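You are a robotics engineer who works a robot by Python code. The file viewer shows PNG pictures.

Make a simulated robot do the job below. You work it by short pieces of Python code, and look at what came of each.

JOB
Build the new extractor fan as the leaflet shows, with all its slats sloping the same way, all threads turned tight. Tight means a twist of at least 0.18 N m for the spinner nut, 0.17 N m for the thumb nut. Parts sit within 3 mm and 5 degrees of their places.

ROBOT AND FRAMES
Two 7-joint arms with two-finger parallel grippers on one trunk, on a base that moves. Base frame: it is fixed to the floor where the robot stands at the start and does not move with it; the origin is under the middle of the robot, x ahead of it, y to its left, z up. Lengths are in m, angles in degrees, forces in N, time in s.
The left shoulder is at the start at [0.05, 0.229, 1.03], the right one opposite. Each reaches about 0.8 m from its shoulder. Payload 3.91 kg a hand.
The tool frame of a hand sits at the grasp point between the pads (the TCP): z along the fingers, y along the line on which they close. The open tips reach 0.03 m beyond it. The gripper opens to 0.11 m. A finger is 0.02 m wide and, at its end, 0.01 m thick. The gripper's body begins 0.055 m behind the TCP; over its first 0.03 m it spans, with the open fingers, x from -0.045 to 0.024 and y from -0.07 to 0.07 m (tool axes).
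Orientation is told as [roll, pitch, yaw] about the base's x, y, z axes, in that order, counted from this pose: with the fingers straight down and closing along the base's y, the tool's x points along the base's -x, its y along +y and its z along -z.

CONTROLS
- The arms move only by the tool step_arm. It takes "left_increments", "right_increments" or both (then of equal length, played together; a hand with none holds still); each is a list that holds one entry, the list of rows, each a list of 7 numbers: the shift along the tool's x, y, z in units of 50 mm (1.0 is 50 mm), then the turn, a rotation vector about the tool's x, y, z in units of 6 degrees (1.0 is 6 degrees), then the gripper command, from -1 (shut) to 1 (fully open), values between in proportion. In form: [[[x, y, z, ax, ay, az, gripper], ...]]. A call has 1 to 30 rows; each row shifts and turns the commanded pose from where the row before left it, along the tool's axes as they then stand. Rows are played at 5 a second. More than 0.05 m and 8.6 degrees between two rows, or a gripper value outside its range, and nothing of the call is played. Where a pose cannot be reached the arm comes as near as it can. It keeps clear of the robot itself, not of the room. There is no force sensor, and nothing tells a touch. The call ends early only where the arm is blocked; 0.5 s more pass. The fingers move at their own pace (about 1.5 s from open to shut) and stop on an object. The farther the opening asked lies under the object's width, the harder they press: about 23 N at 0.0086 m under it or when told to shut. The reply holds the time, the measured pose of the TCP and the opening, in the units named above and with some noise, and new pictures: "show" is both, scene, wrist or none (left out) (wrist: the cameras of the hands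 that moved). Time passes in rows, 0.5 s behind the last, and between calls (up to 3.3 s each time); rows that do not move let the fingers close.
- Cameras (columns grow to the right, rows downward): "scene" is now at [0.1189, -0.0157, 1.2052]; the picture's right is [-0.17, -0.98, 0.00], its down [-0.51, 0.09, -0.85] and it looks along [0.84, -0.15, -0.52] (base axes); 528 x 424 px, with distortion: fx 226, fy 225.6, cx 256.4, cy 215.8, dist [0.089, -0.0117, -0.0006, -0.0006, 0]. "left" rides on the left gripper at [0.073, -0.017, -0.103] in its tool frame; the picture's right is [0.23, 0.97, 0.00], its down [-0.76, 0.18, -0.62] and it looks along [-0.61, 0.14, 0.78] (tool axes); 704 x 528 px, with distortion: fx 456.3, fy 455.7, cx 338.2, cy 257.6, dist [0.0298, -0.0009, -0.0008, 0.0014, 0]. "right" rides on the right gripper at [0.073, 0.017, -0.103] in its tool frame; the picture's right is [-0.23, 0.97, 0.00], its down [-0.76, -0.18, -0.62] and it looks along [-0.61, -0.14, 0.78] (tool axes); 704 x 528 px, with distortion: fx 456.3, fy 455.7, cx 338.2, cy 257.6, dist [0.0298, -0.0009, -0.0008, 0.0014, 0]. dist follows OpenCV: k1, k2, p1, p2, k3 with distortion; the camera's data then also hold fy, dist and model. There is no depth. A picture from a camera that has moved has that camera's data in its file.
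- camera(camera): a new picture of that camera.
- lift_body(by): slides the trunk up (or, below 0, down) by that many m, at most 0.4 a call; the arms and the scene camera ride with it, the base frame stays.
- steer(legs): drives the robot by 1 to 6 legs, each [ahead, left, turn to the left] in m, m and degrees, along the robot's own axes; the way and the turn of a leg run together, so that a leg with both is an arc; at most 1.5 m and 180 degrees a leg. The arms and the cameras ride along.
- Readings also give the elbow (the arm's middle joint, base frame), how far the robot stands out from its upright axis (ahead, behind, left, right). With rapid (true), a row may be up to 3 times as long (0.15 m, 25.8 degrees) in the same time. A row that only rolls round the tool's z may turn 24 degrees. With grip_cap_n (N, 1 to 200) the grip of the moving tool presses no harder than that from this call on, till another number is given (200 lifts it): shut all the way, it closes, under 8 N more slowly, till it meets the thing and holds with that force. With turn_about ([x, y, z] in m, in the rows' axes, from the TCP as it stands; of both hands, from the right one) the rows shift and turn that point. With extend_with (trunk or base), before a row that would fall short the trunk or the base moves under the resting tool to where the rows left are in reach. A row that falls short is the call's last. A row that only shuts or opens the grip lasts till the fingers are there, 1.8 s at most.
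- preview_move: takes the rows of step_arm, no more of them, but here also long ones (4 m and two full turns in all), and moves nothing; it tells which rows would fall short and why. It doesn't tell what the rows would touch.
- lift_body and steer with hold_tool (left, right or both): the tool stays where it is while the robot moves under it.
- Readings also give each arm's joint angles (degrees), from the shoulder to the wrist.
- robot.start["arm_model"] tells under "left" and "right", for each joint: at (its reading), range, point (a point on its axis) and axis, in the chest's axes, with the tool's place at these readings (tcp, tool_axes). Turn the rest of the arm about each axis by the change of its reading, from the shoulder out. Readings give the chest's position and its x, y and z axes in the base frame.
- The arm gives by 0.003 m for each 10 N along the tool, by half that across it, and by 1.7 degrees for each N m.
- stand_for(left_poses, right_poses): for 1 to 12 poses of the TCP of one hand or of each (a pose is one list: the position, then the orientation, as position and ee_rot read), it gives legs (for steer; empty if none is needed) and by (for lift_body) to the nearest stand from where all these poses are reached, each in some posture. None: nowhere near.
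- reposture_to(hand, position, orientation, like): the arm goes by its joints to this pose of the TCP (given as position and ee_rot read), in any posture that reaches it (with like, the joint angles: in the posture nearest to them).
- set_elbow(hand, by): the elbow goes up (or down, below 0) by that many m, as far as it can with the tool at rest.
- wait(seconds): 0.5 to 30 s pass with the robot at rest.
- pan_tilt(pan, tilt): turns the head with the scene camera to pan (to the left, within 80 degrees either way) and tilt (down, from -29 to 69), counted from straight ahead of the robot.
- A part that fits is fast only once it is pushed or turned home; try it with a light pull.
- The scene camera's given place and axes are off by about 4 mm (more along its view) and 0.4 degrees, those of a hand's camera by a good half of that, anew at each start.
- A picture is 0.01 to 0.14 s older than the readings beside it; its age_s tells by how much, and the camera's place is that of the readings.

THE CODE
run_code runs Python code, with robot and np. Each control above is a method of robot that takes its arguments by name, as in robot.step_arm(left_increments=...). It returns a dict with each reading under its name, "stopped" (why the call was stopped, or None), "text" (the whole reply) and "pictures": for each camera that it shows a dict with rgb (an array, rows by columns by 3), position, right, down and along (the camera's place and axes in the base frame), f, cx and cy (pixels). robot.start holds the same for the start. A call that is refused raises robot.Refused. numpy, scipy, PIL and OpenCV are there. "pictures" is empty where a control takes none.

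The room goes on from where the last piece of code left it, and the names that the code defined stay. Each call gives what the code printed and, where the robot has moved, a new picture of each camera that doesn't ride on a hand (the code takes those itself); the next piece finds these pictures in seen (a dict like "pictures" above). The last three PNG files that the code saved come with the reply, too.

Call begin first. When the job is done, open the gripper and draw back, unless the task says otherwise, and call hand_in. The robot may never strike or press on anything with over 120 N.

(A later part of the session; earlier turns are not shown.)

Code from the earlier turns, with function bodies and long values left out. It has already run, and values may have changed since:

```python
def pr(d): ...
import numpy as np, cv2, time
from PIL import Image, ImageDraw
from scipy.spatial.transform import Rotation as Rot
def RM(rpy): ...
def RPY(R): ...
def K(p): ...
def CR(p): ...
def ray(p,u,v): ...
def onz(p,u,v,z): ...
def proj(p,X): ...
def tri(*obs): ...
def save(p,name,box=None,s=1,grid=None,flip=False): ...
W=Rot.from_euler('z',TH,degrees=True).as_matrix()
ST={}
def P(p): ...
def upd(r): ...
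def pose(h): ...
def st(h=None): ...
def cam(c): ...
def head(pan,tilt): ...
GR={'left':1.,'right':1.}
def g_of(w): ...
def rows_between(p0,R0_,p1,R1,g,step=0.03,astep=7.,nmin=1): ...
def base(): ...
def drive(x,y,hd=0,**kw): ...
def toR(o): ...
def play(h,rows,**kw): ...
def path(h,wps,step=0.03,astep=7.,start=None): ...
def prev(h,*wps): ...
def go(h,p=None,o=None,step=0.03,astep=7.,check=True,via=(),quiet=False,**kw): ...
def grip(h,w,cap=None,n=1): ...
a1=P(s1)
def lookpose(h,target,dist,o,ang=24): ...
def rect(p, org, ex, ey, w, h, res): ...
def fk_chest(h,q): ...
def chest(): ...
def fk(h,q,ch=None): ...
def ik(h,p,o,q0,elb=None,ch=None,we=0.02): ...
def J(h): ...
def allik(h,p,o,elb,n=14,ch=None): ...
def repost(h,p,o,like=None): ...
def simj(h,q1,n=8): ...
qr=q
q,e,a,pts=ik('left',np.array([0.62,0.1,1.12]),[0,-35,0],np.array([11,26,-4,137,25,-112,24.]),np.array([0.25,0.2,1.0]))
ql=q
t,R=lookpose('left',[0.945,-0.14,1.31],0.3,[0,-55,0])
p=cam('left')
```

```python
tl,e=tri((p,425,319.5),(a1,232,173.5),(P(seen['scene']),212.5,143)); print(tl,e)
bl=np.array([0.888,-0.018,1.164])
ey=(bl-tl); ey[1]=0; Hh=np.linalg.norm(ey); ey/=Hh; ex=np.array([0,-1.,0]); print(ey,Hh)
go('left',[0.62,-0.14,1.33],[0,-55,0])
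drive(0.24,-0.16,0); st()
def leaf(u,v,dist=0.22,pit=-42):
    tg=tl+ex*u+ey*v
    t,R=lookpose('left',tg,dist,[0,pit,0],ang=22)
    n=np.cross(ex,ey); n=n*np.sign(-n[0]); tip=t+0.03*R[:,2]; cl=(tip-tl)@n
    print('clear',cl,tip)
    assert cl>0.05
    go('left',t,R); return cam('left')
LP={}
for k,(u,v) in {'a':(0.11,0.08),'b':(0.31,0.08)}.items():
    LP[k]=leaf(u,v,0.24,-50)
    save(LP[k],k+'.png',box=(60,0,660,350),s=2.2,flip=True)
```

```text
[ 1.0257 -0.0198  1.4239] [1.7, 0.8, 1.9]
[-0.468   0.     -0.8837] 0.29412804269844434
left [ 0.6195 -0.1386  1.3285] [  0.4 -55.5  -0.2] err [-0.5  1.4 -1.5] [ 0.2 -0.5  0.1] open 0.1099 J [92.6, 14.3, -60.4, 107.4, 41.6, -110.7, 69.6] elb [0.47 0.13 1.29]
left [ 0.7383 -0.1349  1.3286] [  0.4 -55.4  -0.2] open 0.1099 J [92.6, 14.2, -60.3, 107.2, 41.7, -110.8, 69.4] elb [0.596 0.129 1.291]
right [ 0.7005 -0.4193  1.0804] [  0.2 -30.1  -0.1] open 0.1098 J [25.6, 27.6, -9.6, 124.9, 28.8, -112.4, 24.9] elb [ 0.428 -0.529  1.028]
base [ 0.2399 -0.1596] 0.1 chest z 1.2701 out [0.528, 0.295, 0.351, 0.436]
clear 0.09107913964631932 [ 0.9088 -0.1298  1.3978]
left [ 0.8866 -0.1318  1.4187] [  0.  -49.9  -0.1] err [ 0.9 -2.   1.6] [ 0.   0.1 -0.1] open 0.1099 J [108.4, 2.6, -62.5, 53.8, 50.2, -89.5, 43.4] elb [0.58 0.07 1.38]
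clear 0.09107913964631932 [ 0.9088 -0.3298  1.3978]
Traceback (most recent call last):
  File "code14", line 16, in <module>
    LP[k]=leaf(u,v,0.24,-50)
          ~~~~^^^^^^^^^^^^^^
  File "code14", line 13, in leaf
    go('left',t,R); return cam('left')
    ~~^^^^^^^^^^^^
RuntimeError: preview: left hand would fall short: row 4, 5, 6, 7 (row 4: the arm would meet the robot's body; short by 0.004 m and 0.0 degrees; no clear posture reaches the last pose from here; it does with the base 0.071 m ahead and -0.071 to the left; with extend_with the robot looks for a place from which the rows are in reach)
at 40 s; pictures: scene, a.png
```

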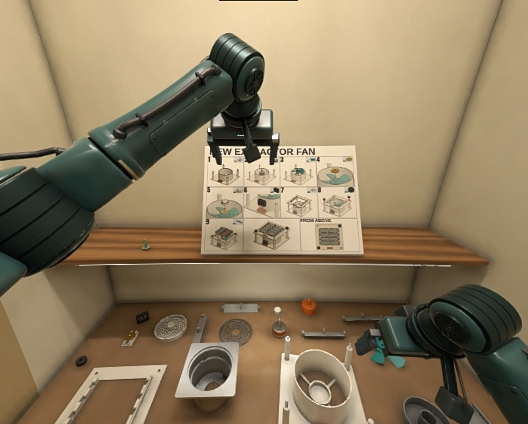

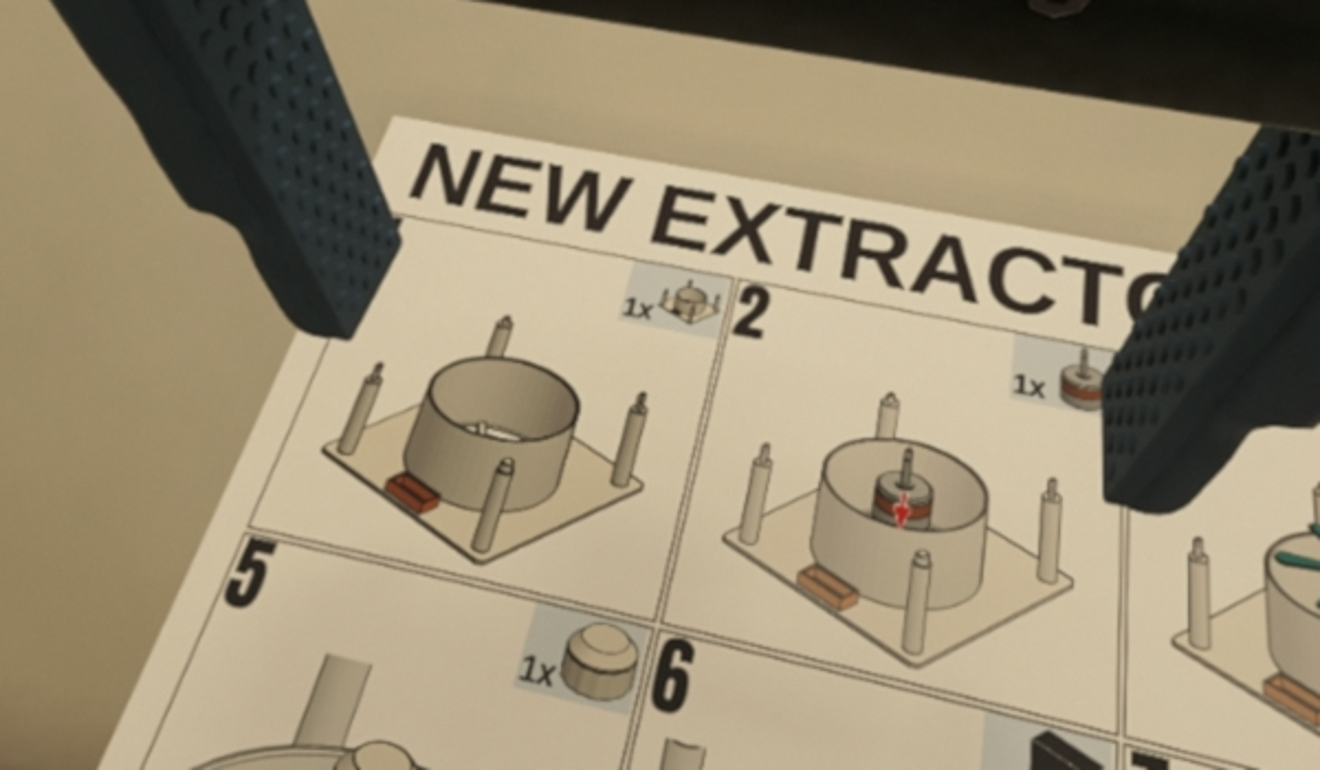

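```python
LP['c']=leaf(0.11,0.16,0.24,-50)
LP['d']=leaf(0.06,0.245,0.21,-45)
LP['e']=leaf(0.2,0.245,0.21,-45)
for k in 'cde': save(LP[k],k+'.png',box=(60,0,660,350),s=2.2,flip=True)
```

```text
clear 0.09107913964631946 [ 0.8713 -0.1298  1.3271]
left [ 0.8484 -0.1285  1.3468] [  0.1 -50.3  -0.1] err [0.  1.3 0.4] [ 0.1 -0.3 -0. ] open 0.1099 J [98.5, 11.2, -63.8, 78.5, 46.8, -94.5, 55.7] elb [0.59 0.11 1.32]
clear 0.06064839176915926 [ 0.8634 -0.0798  1.247 ]
left [ 0.8418 -0.0807  1.2663] [ -0.1 -44.9  -0.2] err [-0.3 -0.9 -2. ] [-0.1  0.1 -0.3] open 0.1099 J [89.6, 21.4, -64.8, 89.5, 48.4, -93.2, 57.2] elb [0.58 0.17 1.28]
clear 0.06064839176915926 [ 0.8634 -0.2198  1.247 ]
left [ 0.8444 -0.2179  1.2705] [  0.2 -44.8   0.1] err [2.2 1.9 2.2] [0.1 0.2 0.2] open 0.1099 J [94.2, -1.9, -69.0, 68.8, 44.6, -92.2, 62.0] elb [0.6  0.04 1.29]
at 44 s; pictures: scene, c.png, d.png, e.png
```

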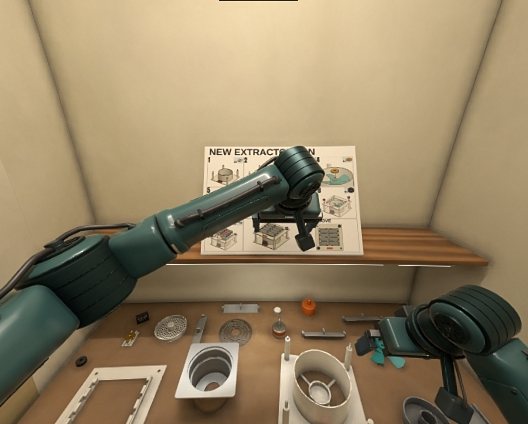

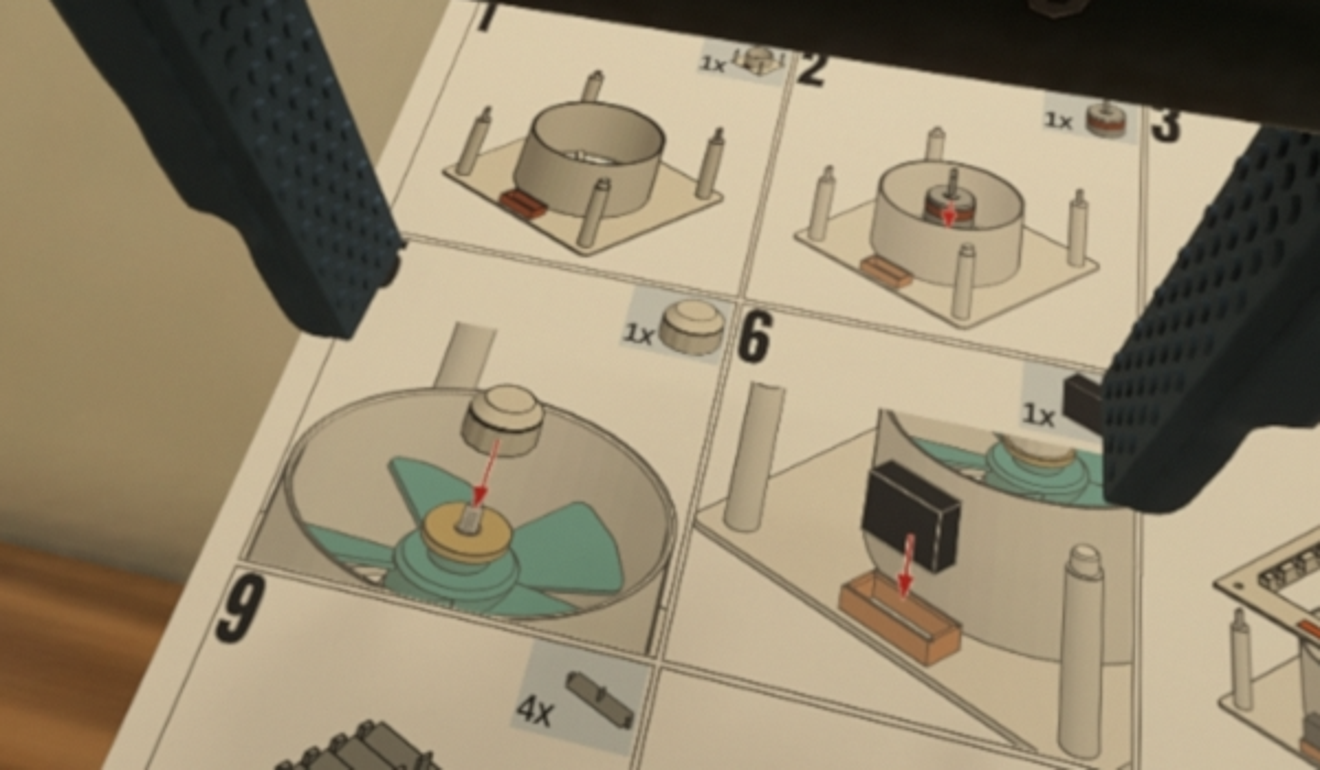

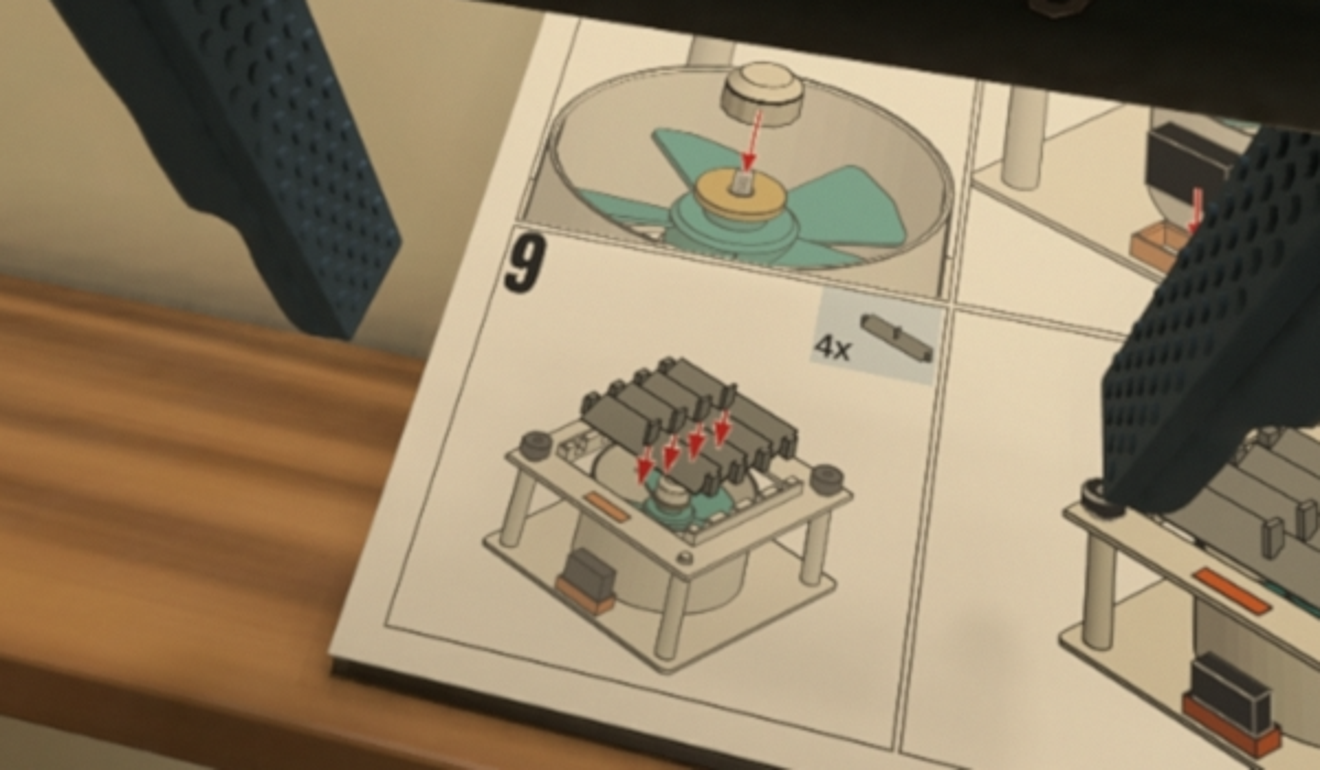

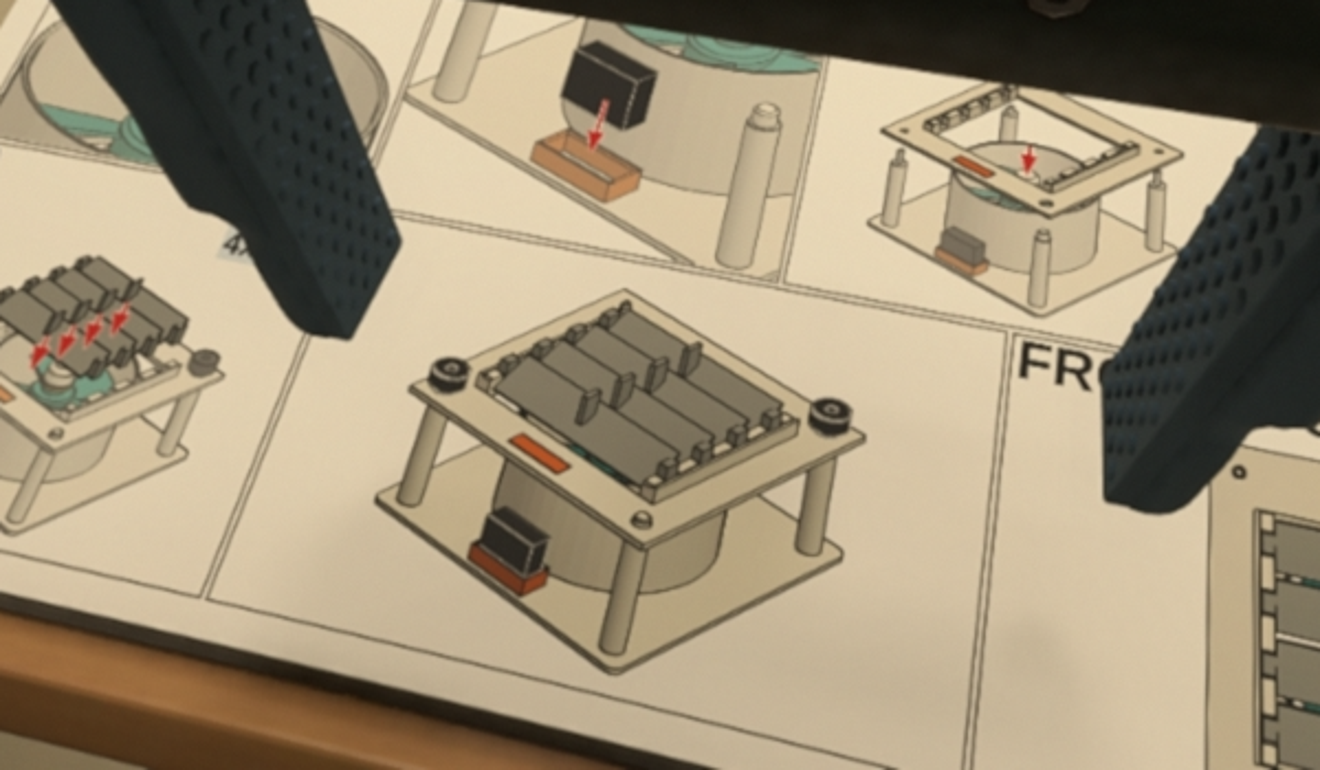

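```python
go('left',[0.72,0.05,1.15],[0,-40,0],via=[([0.74,-0.1,1.28],[0,-45,0])])
def leaf(u,v,dist=0.22,pit=-42,h='right',via=()):
    tg=tl+ex*u+ey*v
    t,R=lookpose(h,tg,dist,[0,pit,0],ang=22)
    n=np.cross(ex,ey); n=n*np.sign(-n[0]); tip=t+0.03*R[:,2]; cl=(tip-tl)@n
    print('clear',cl,tip)
    assert cl>0.035
    go(h,t,R,via=via); return cam(h)
LP['f']=leaf(0.33,0.25,0.21,-45,via=[([0.74,-0.36,1.26],[0,-45,0])])
LP['g']=leaf(0.31,0.16,0.23,-45)
LP['h']=leaf(0.31,0.08,0.23,-50)
for k in 'fgh': save(LP[k],k+'.png',box=(60,0,660,350),s=2.2,flip=True)
```

```text
left [0.7191 0.0488 1.1465] [ -0.5 -40.4   0.1] err [-0.9 -1.2 -3.5] [-0.4 -0.4 -0.2] open 0.1099 J [75.1, 56.8, -68.6, 127.6, 51.8, -85.8, 66.5] elb [0.47 0.32 1.23]
clear 0.06064839176915928 [ 0.861  -0.3498  1.2426]
right [ 0.8409 -0.3498  1.2648] [ -0.1 -44.7   0.4] err [1.1 0.  1. ] [-0.1  0.3  0.3] open 0.1098 J [78.0, 32.9, -48.3, 96.1, 45.7, -95.6, 42.9] elb [ 0.55 -0.55  1.23]
clear 0.08057512383066456 [ 0.8847 -0.3298  1.33  ]
right [ 0.8633 -0.3289  1.3502] [ -0.  -44.9  -0.2] err [-0.2  0.9 -1. ] [ 0.   0.1 -0.2] open 0.1098 J [90.5, 23.9, -48.3, 80.9, 46.9, -99.2, 38.3] elb [ 0.58 -0.5   1.29]
clear 0.08122822130897471 [ 0.9183 -0.3298  1.3947]
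right [ 0.8941 -0.3293  1.4141] [ -0.  -50.5   0. ] err [-1.2  0.5  0.1] [-0.  -0.5  0. ] open 0.1098 J [98.2, 18.9, -48.0, 67.5, 44.2, -93.8, 31.8] elb [ 0.58 -0.48  1.33]
at 52 s; pictures: scene, f.png, g.png, h.png
```

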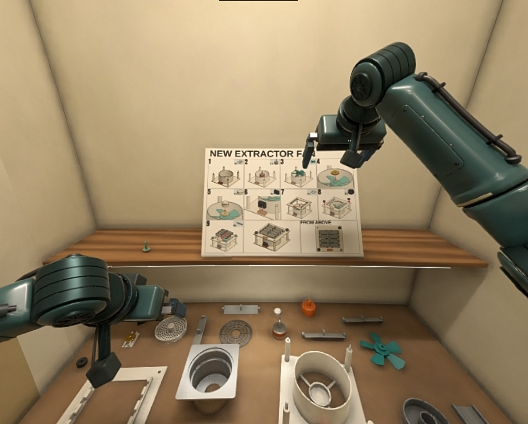

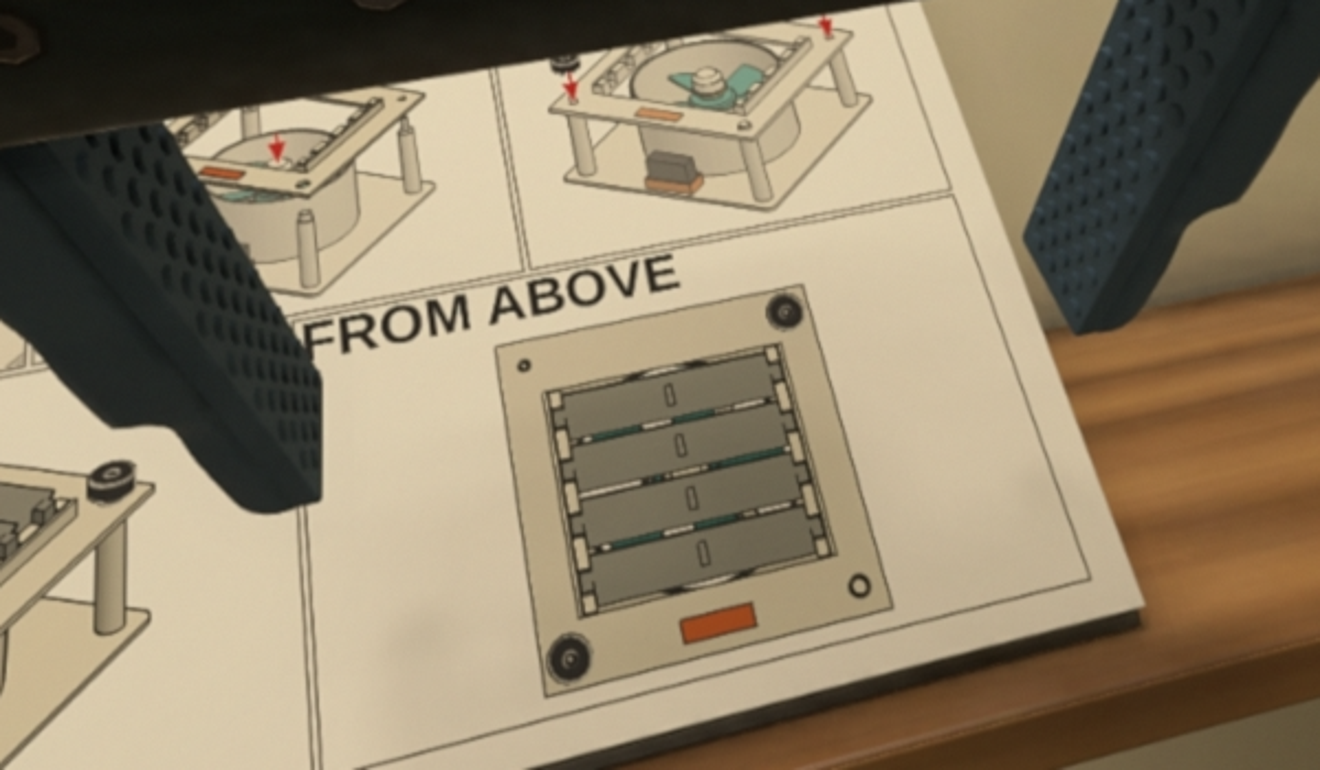

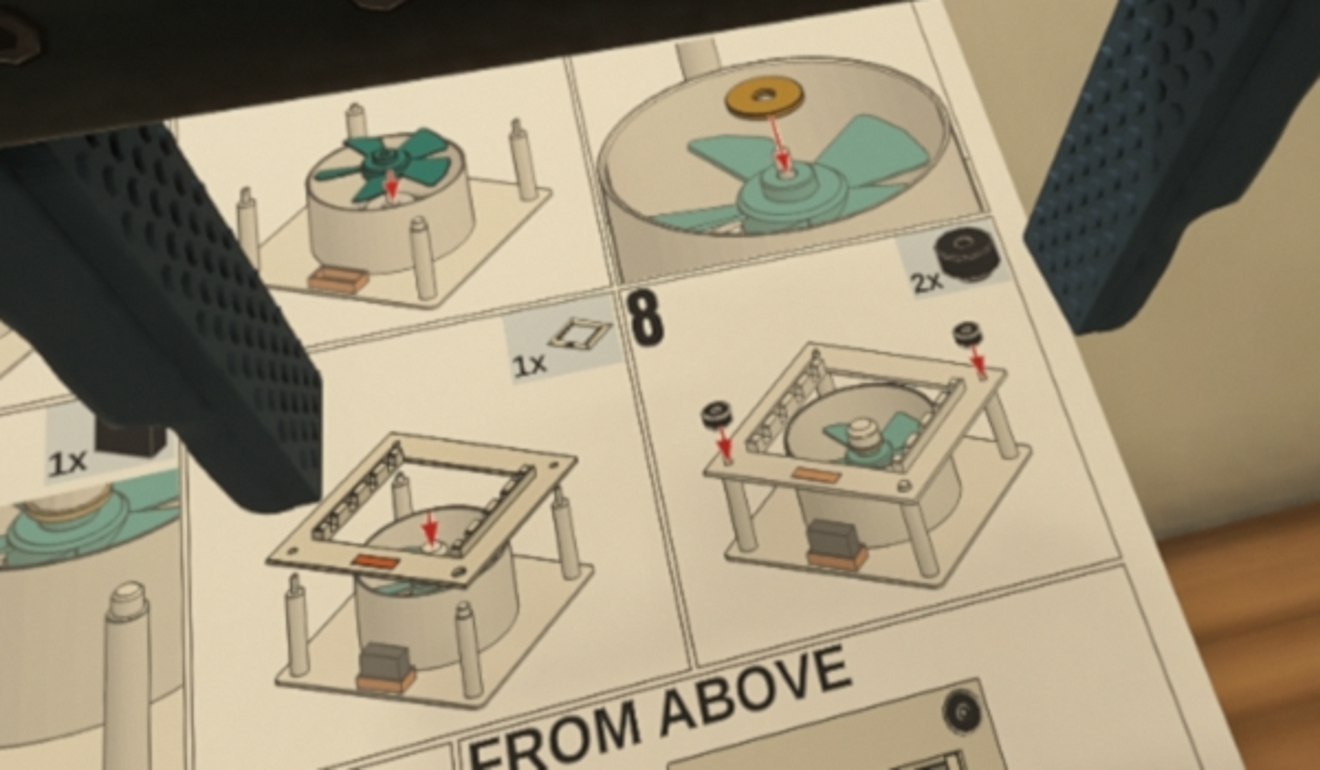

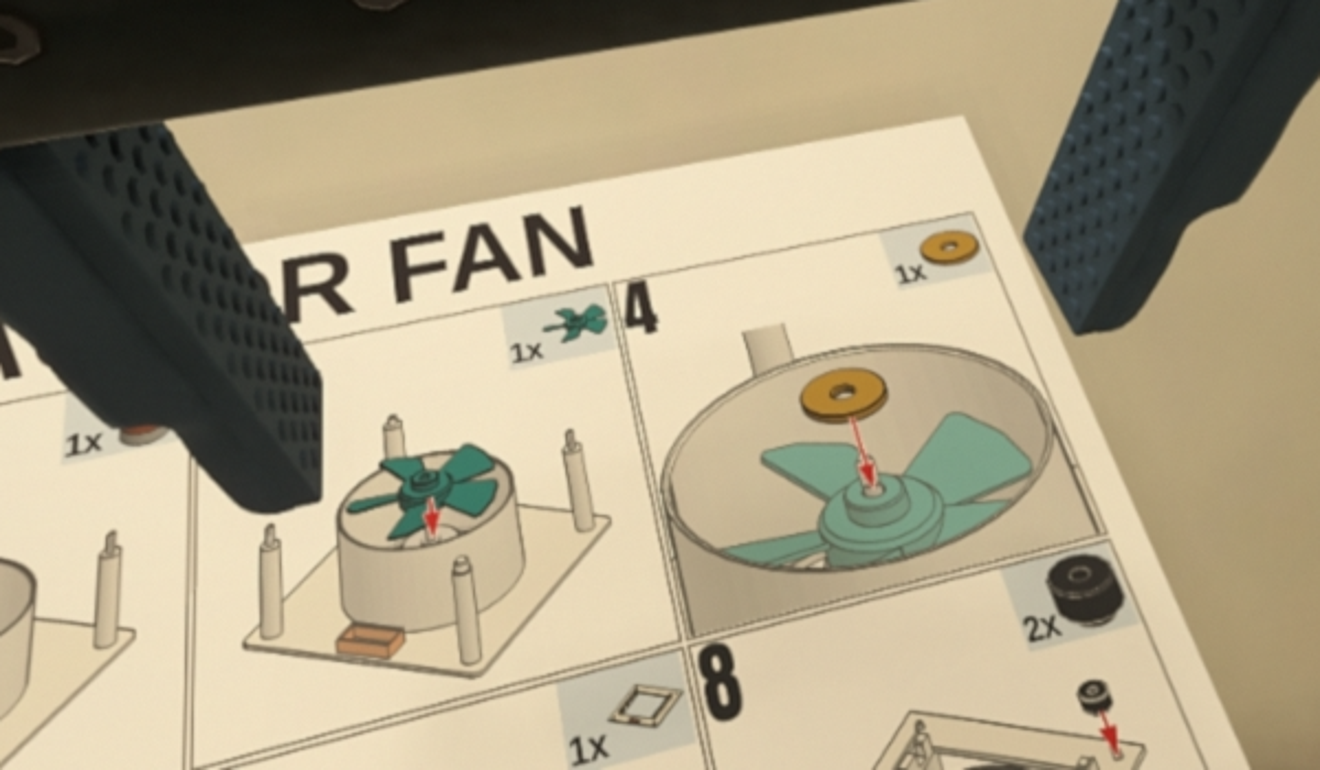

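```python
go('right',[0.72,-0.38,1.06],[0,-10,0],via=[([0.74,-0.36,1.26],[0,-45,0])])
for i in range(4):
    upd(robot.camera(camera='right')); print(pose('right')[0],RPY(pose('right')[1]),base(),ST['chest position'])
for i in range(3):
    play('right',[[0,0,0,0,0,0,1]]); print(pose('right')[0],RPY(pose('right')[1]),base(),ST['chest position'],ST['t'])
for i in range(3):
    play('right',[[0,0.2,0,0,0,0,1]]); print(pose('right')[0],RPY(pose('right')[1]),base(),ST['chest position'],ST['t'])
for i in range(2):
    upd(robot.wait(seconds=1)); print(pose('right')[0],RPY(pose('right')[1]),base(),ST['chest position'],ST['t'])
p=cam('right'); save(p,'a.png',box=(0,0,704,350),s=2,flip=True)
```

```text
right [ 0.7198 -0.3823  1.0598] [ 0.  -9.7 -0.2] err [-0.2 -2.3 -0.2] [ 0.   0.3 -0.2] open 0.1098 J [58.5, 44.7, -53.9, 106.5, 64.0, -101.4, 50.0] elb [ 0.49 -0.6   1.16]
[ 0.7198 -0.3823  1.0598] [ 0.  -9.7 -0.2] [ 0.2402 -0.1596  0.1   ] [0.1981, -0.2095, 1.2739]
[ 0.7198 -0.3823  1.0598] [ 0.  -9.7 -0.2] [ 0.2402 -0.1596  0.1   ] [0.1981, -0.2095, 1.2739]
[ 0.7198 -0.3823  1.0598] [ 0.  -9.7 -0.2] [ 0.2402 -0.1596  0.1   ] [0.1981, -0.2095, 1.2739]
[ 0.7198 -0.3823  1.0598] [ 0.  -9.7 -0.2] [ 0.2402 -0.1596  0.1   ] [0.1981, -0.2095, 1.2739]
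[ 0.7197 -0.3823  1.0601] [-0.  -9.8 -0.1] [ 0.2403 -0.1596  0.1   ] [0.1981, -0.2096, 1.2739] 55.7
[ 0.7198 -0.3823  1.0602] [-0.  -9.8 -0.1] [ 0.2403 -0.1596  0.1   ] [0.1982, -0.2096, 1.2739] 56.0
[ 0.7197 -0.3824  1.0602] [-0.  -9.8 -0.1] [ 0.2403 -0.1596  0.1   ] [0.1982, -0.2096, 1.2739] 56.3
[ 0.7202 -0.3719  1.0607] [-0.1 -9.9 -0.1] [ 0.2403 -0.1596  0.1   ] [0.1984, -0.2093, 1.2739] 56.9
[ 0.7201 -0.3611  1.061 ] [-0.1 -9.8 -0.1] [ 0.2403 -0.1596  0.1   ] [0.1981, -0.2096, 1.2739] 57.5
[ 0.7192 -0.3511  1.0612] [-0.1 -9.8 -0.1] [ 0.2403 -0.1596  0.1   ] [0.1981, -0.2096, 1.2739] 58.1
[ 0.7192 -0.3508  1.0613] [-0.  -9.8 -0.1] [ 0.2403 -0.1596  0.1   ] [0.1982, -0.2096, 1.2739] 59.1
[ 0.7192 -0.3509  1.0613] [-0.  -9.8 -0.1] [ 0.2403 -0.1596  0.1   ] [0.1982, -0.2096, 1.2739] 60.1
at 60 s; pictures: scene, a.png
```

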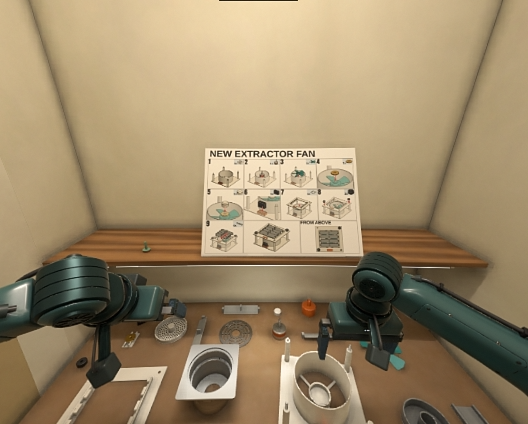

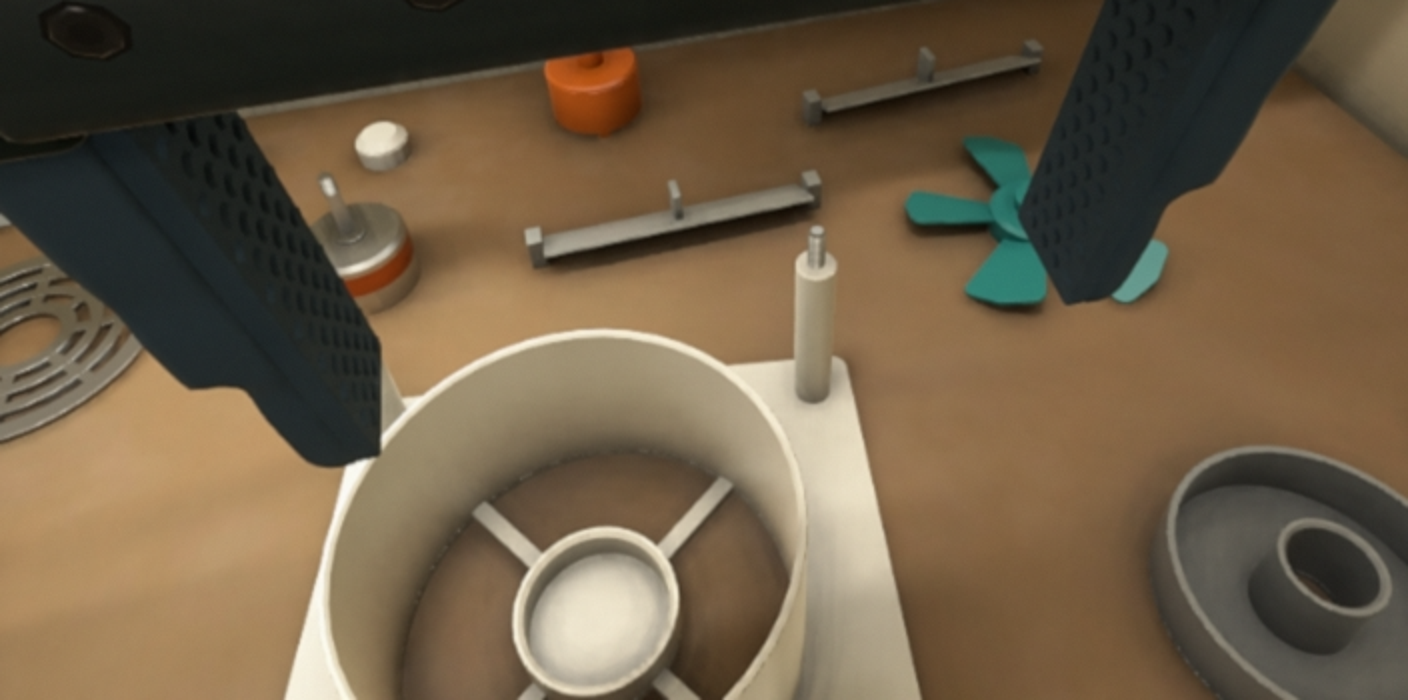

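```python
st()
p=head(60,10); save(p,'a.png',s=2,grid=40); HL=p
p=head(-60,10); save(p,'b.png',s=2,grid=40); HR=p
```

```text
left [0.7193 0.049  1.1466] [ -0.4 -40.4   0.2] open 0.1099 J [74.7, 56.8, -68.9, 127.6, 51.2, -85.6, 66.8] elb [0.47  0.32  1.232]
right [ 0.7192 -0.3509  1.0613] [-0.  -9.8 -0.1] open 0.1098 J [59.5, 40.2, -55.2, 106.1, 62.5, -103.0, 53.5] elb [ 0.514 -0.577  1.158]
base [ 0.2403 -0.1596] 0.1 chest z 1.2739 out [0.513, 0.295, 0.543, 0.489]
at 64 s; pictures: scene, a.png, b.png
```

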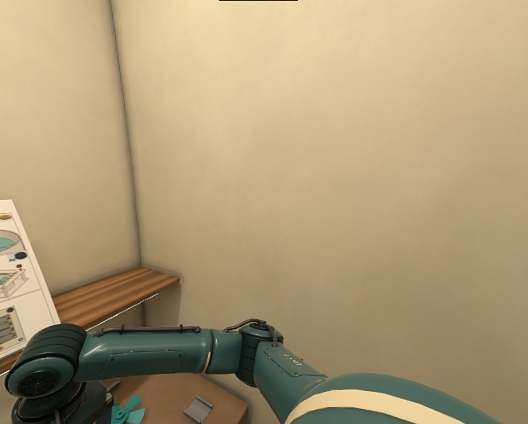

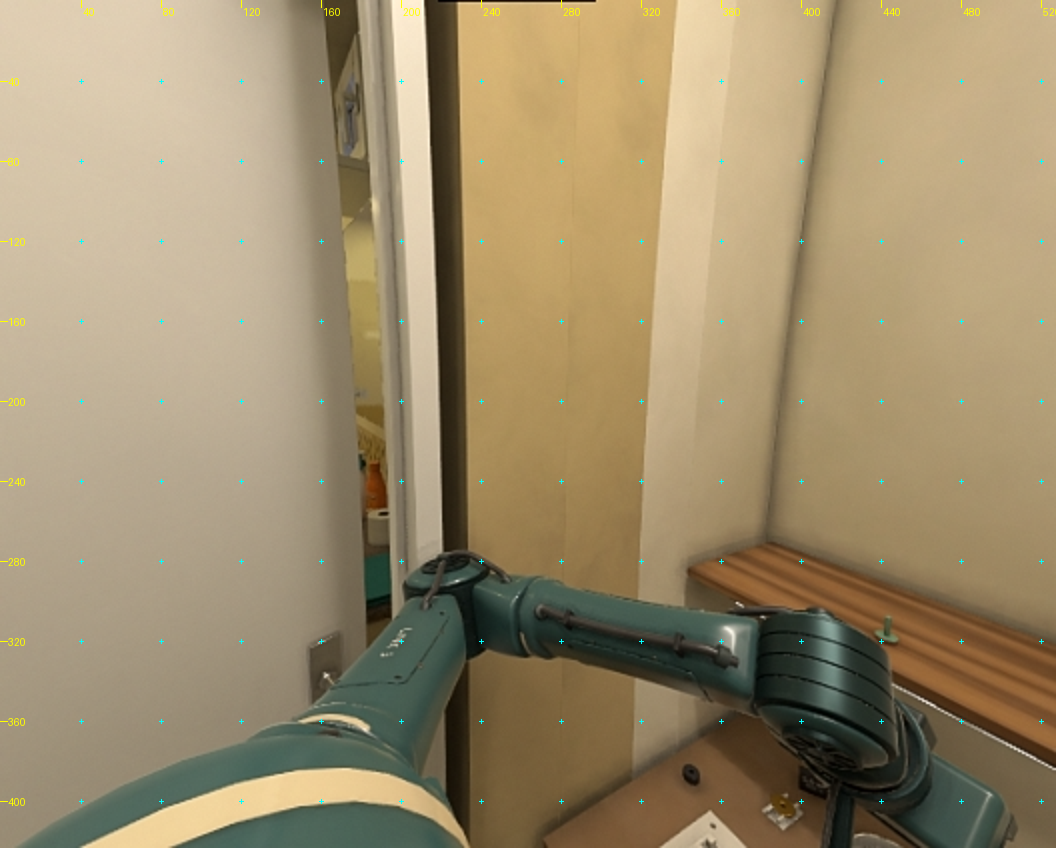

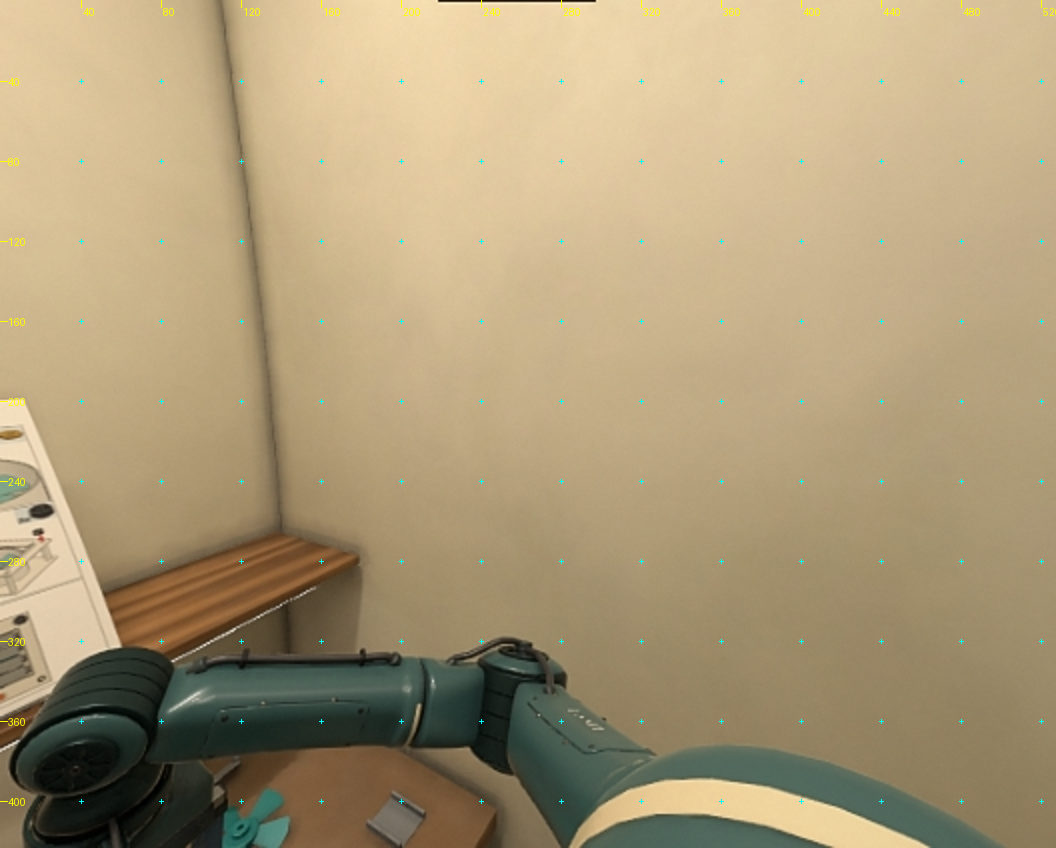

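```python
upd(robot.set_elbow(hand='left',by=-0.2)); st()
src6 = r'''
YL,YR=0.285,-0.655
def elb(h): return W.T@np.array(ST[h+'_elbow'])
def elb_worst(h,p,R):
    c,C=chest(); sh=c+C@np.array([0.05,0.229 if h=='left' else -0.229,0]); w=p-0.19*R[:,2]
    a,b=0.313,0.302; d=np.linalg.norm(w-sh); d=min(d,a+b-1e-4); u=(w-sh)/np.linalg.norm(w-sh)
    x=(a*a-b*b+d*d)/(2*d); r=np.sqrt(max(a*a-x*x,0)); cy=sh[1]+u[1]*x; e=r*np.sqrt(1-u[1]**2)
    return (YL-(cy+e)) if h=='left' else ((cy-e)-YR)
def elb_margin(h): return YL-elb(h)[1] if h=='left' else elb(h)[1]-YR
def adv(p,R,row): return p+R@(np.array(row[:3])*0.05), R@Rot.from_rotvec(np.radians(np.array(row[3:6])*6)).as_matrix()
def go(h,p=None,o=None,step=0.03,astep=7.,check=True,via=(),quiet=False,fine=0,**kw):
    wps=list(via)+[(p,o)]
    rows,p1,R1=path(h,wps,step,astep)
    if check:
        r2=rows if len(rows)<=30 else path(h,wps,step=0.15,astep=30)[0]
        t=robot.preview_move(**{h+'_increments':[r2]})['text']
        if 'every row is in reach' not in t: raise RuntimeError('preview: '+t)
    a,A=pose(h); wm=[]
    for row in rows: a,A=adv(a,A,row); wm.append(elb_worst(h,a,A))
    if min(wm)>0: r=play(h,rows,**kw)
    else:
        i=0
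        while i<len(rows):
            m=elb_margin(h)
            if m<0.03:
                upd(robot.set_elbow(hand=h,by=-0.06)); m=elb_margin(h)
                if m<0.0: raise RuntimeError('elbow near wall %s'%elb(h))
            n=1 if m<0.06 else (2 if m<0.12 else 3)
            r=play(h,rows[i:i+n],**kw); i+=n
            if r.get('stopped') or 'short' in r['text']: break
    for k in range(fine):
        if r.get('stopped'): break
        q,Q=pose(h)
        if np.linalg.norm(q-p1)<0.0003 and np.degrees(Rot.from_matrix(Q@R1.T).magnitude())<0.25: break
        r=play(h,rows_between(q,Q,p1,R1,GR[h])+[[0,0,0,0,0,0,GR[h]]])
    q,Q=pose(h); e=(q-p1)*1000; ea=np.degrees(Rot.from_matrix(Q@R1.T).as_rotvec())
    if not quiet: print(h,q,RPY(Q).round(1),'err',e.round(1),ea.round(1),'open',ST[h+'_opening'],'J',np.round(ST[h+'_joint angles']).astype(int),'elb',elb(h).round(2))
    return r
def show(p,name,s=2,box=(0,0,704,350),grid=None):
    return save(p,name,box=box,s=s,flip=(grid is None),grid=grid)
'''
open('h6.py','w').write(src6); exec(src6)
go('left',[0.74,0.05,1.02],[0,-20,0])
p=cam('left'); show(p,'a.png')
head(0,40);
```

```text
left [0.7194 0.049  1.1468] [ -0.4 -40.3   0.2] open 0.1099 J [35.4, 21.6, -16.4, 127.5, 21.4, -114.6, 28.7] elb [0.477 0.18  1.049]
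right [ 0.7192 -0.3507  1.0614] [-0.  -9.8 -0.1] open 0.1098 J [60.4, 40.6, -56.3, 106.2, 63.2, -102.4, 53.9] elb [ 0.511 -0.578  1.16 ]
base [ 0.2403 -0.1596] 0.1 chest z 1.2731 out [0.513, 0.295, 0.401, 0.49]
left [0.7382 0.0509 1.0199] [  0.1 -19.9  -0.1] err [-1.8  0.9 -0.1] [ 0.1  0.1 -0.1] open 0.1099 J [  30   20  -20  108   24 -110   26] elb [0.45 0.17 1.03]
at 70 s; pictures: scene, a.png
```

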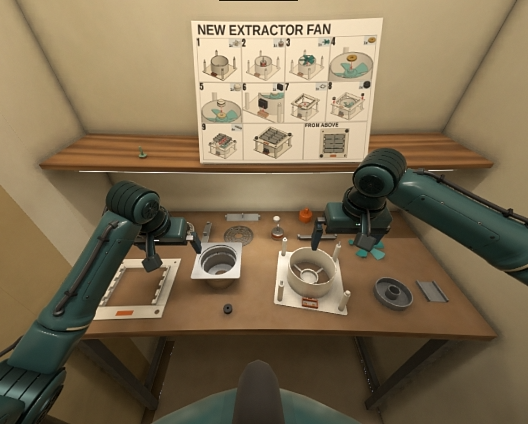

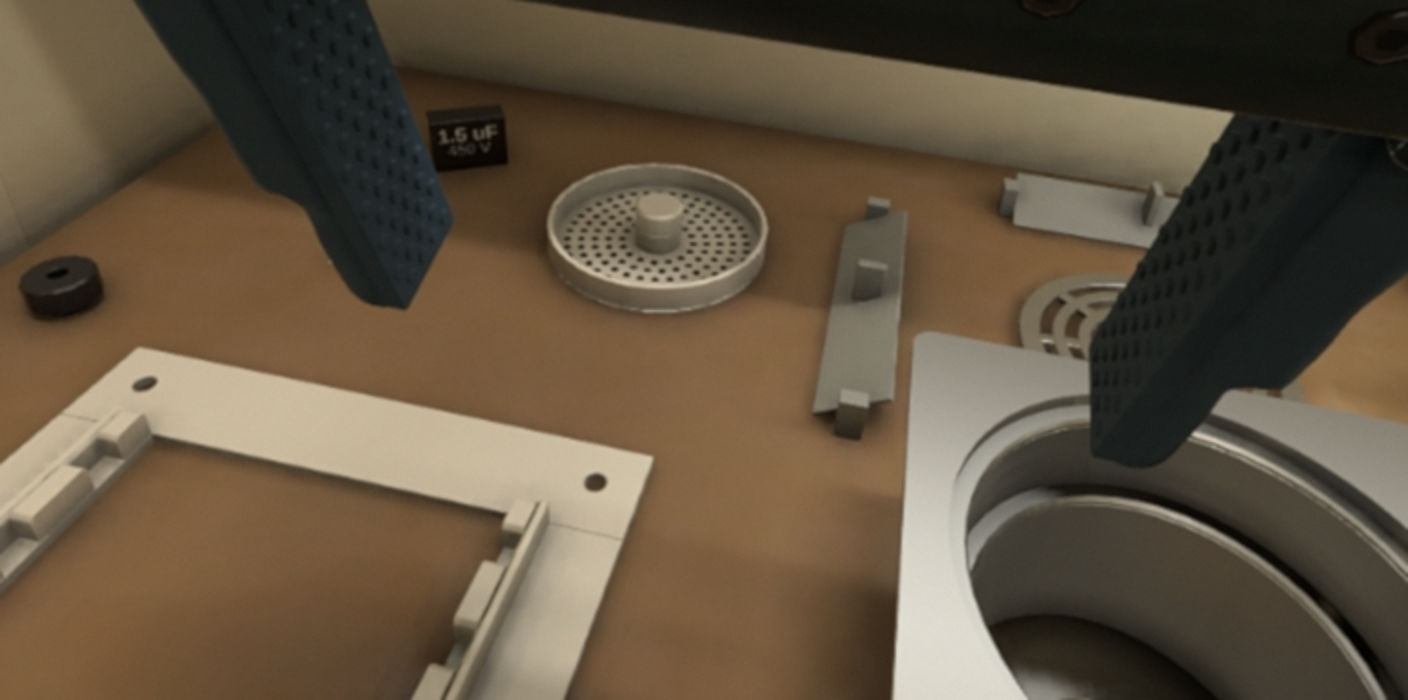

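```python
src7 = r'''
def ortho(p,c,z,half=(0.1,0.1),res=0.0003,grid=0.02,name=None,pts=()):
    # top view, up = +x, left = +y ; half=(half x, half y)
    org=np.array([c[0]+half[0],c[1]+half[1],z])
    im=Image.fromarray(rect(p,org,[0,-1,0],[-1,0,0],2*half[1],2*half[0],res)); d=ImageDraw.Draw(im)
    f=lambda x,y:((org[1]-y)/res-.5,(org[0]-x)/res-.5)
    if grid:
        xs=np.arange(np.ceil((c[0]-half[0])/grid),(c[0]+half[0])/grid)*grid; ys=np.arange(np.ceil((c[1]-half[1])/grid),(c[1]+half[1])/grid)*grid
        for x in xs:
            d.text((2,f(x,0)[1]-5),'%.3f'%x,fill=(255,255,0))
            for y in ys:
                X,Y=f(x,y); d.line([X-2,Y,X+2,Y],fill=(0,255,255)); d.line([X,Y-2,X,Y+2],fill=(0,255,255))
        for y in ys: d.text((f(0,y)[0]-14,2),'%.3f'%y,fill=(255,255,0))
    for q in pts:
        X,Y=f(q[0],q[1]); r=q[2]/res if len(q)>2 else 2; d.ellipse([X-r,Y-r,X+r,Y+r],outline=(255,0,0))
    if name: im.save(name)
    return im
def hcat(ims,name):
    H=max(i.height for i in ims); o=Image.new('RGB',(sum(i.width for i in ims)+4*len(ims),H)); x=0
    for i in ims: o.paste(i,(x,0)); x+=i.width+4
    o.save(name); return o
def unflip(x,y,s=2,box=(0,0,704,350)): return box[2]-(x+.5)/s-.5, box[3]-(y+.5)/s-.5
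'''
open('h7.py','w').write(src7); exec(src7)
V={}
V['l0']=p
go('left',[0.84,0.2,0.97],[0,-20,0]); V['l1']=cam('left'); show(V['l1'],'a.png')
go('left',[0.70,0.17,1.0],[0,0,0]); V['l2']=cam('left'); show(V['l2'],'b.png')
go('left',[0.82,-0.07,1.0],[0,-20,0]); V['l3']=cam('left'); show(V['l3'],'c.png')
```

```text
left [0.8401 0.2002 0.972 ] [ -0.  -19.8   0. ] err [0.1 0.2 2. ] [-0.   0.2  0. ] open 0.1099 J [ 40  27 -14  72  30 -88   3] elb [0.49 0.21 1.07]
left [0.6995 0.1702 0.999 ] [-0.  -0.1  0. ] err [-0.5  0.2 -1. ] [ 0.  -0.1  0. ] open 0.1099 J [  31   38  -17   99   47 -116   21] elb [0.44 0.25 1.07]
left [ 0.8212 -0.0725  0.9989] [  0.2 -19.7  -0.3] err [ 1.2 -2.5 -1.1] [ 0.2  0.3 -0.2] open 0.1099 J [ 53  13 -49  79  32 -94  43] elb [0.54 0.13 1.1 ]
at 81 s; pictures: scene, a.png, b.png, c.png
```

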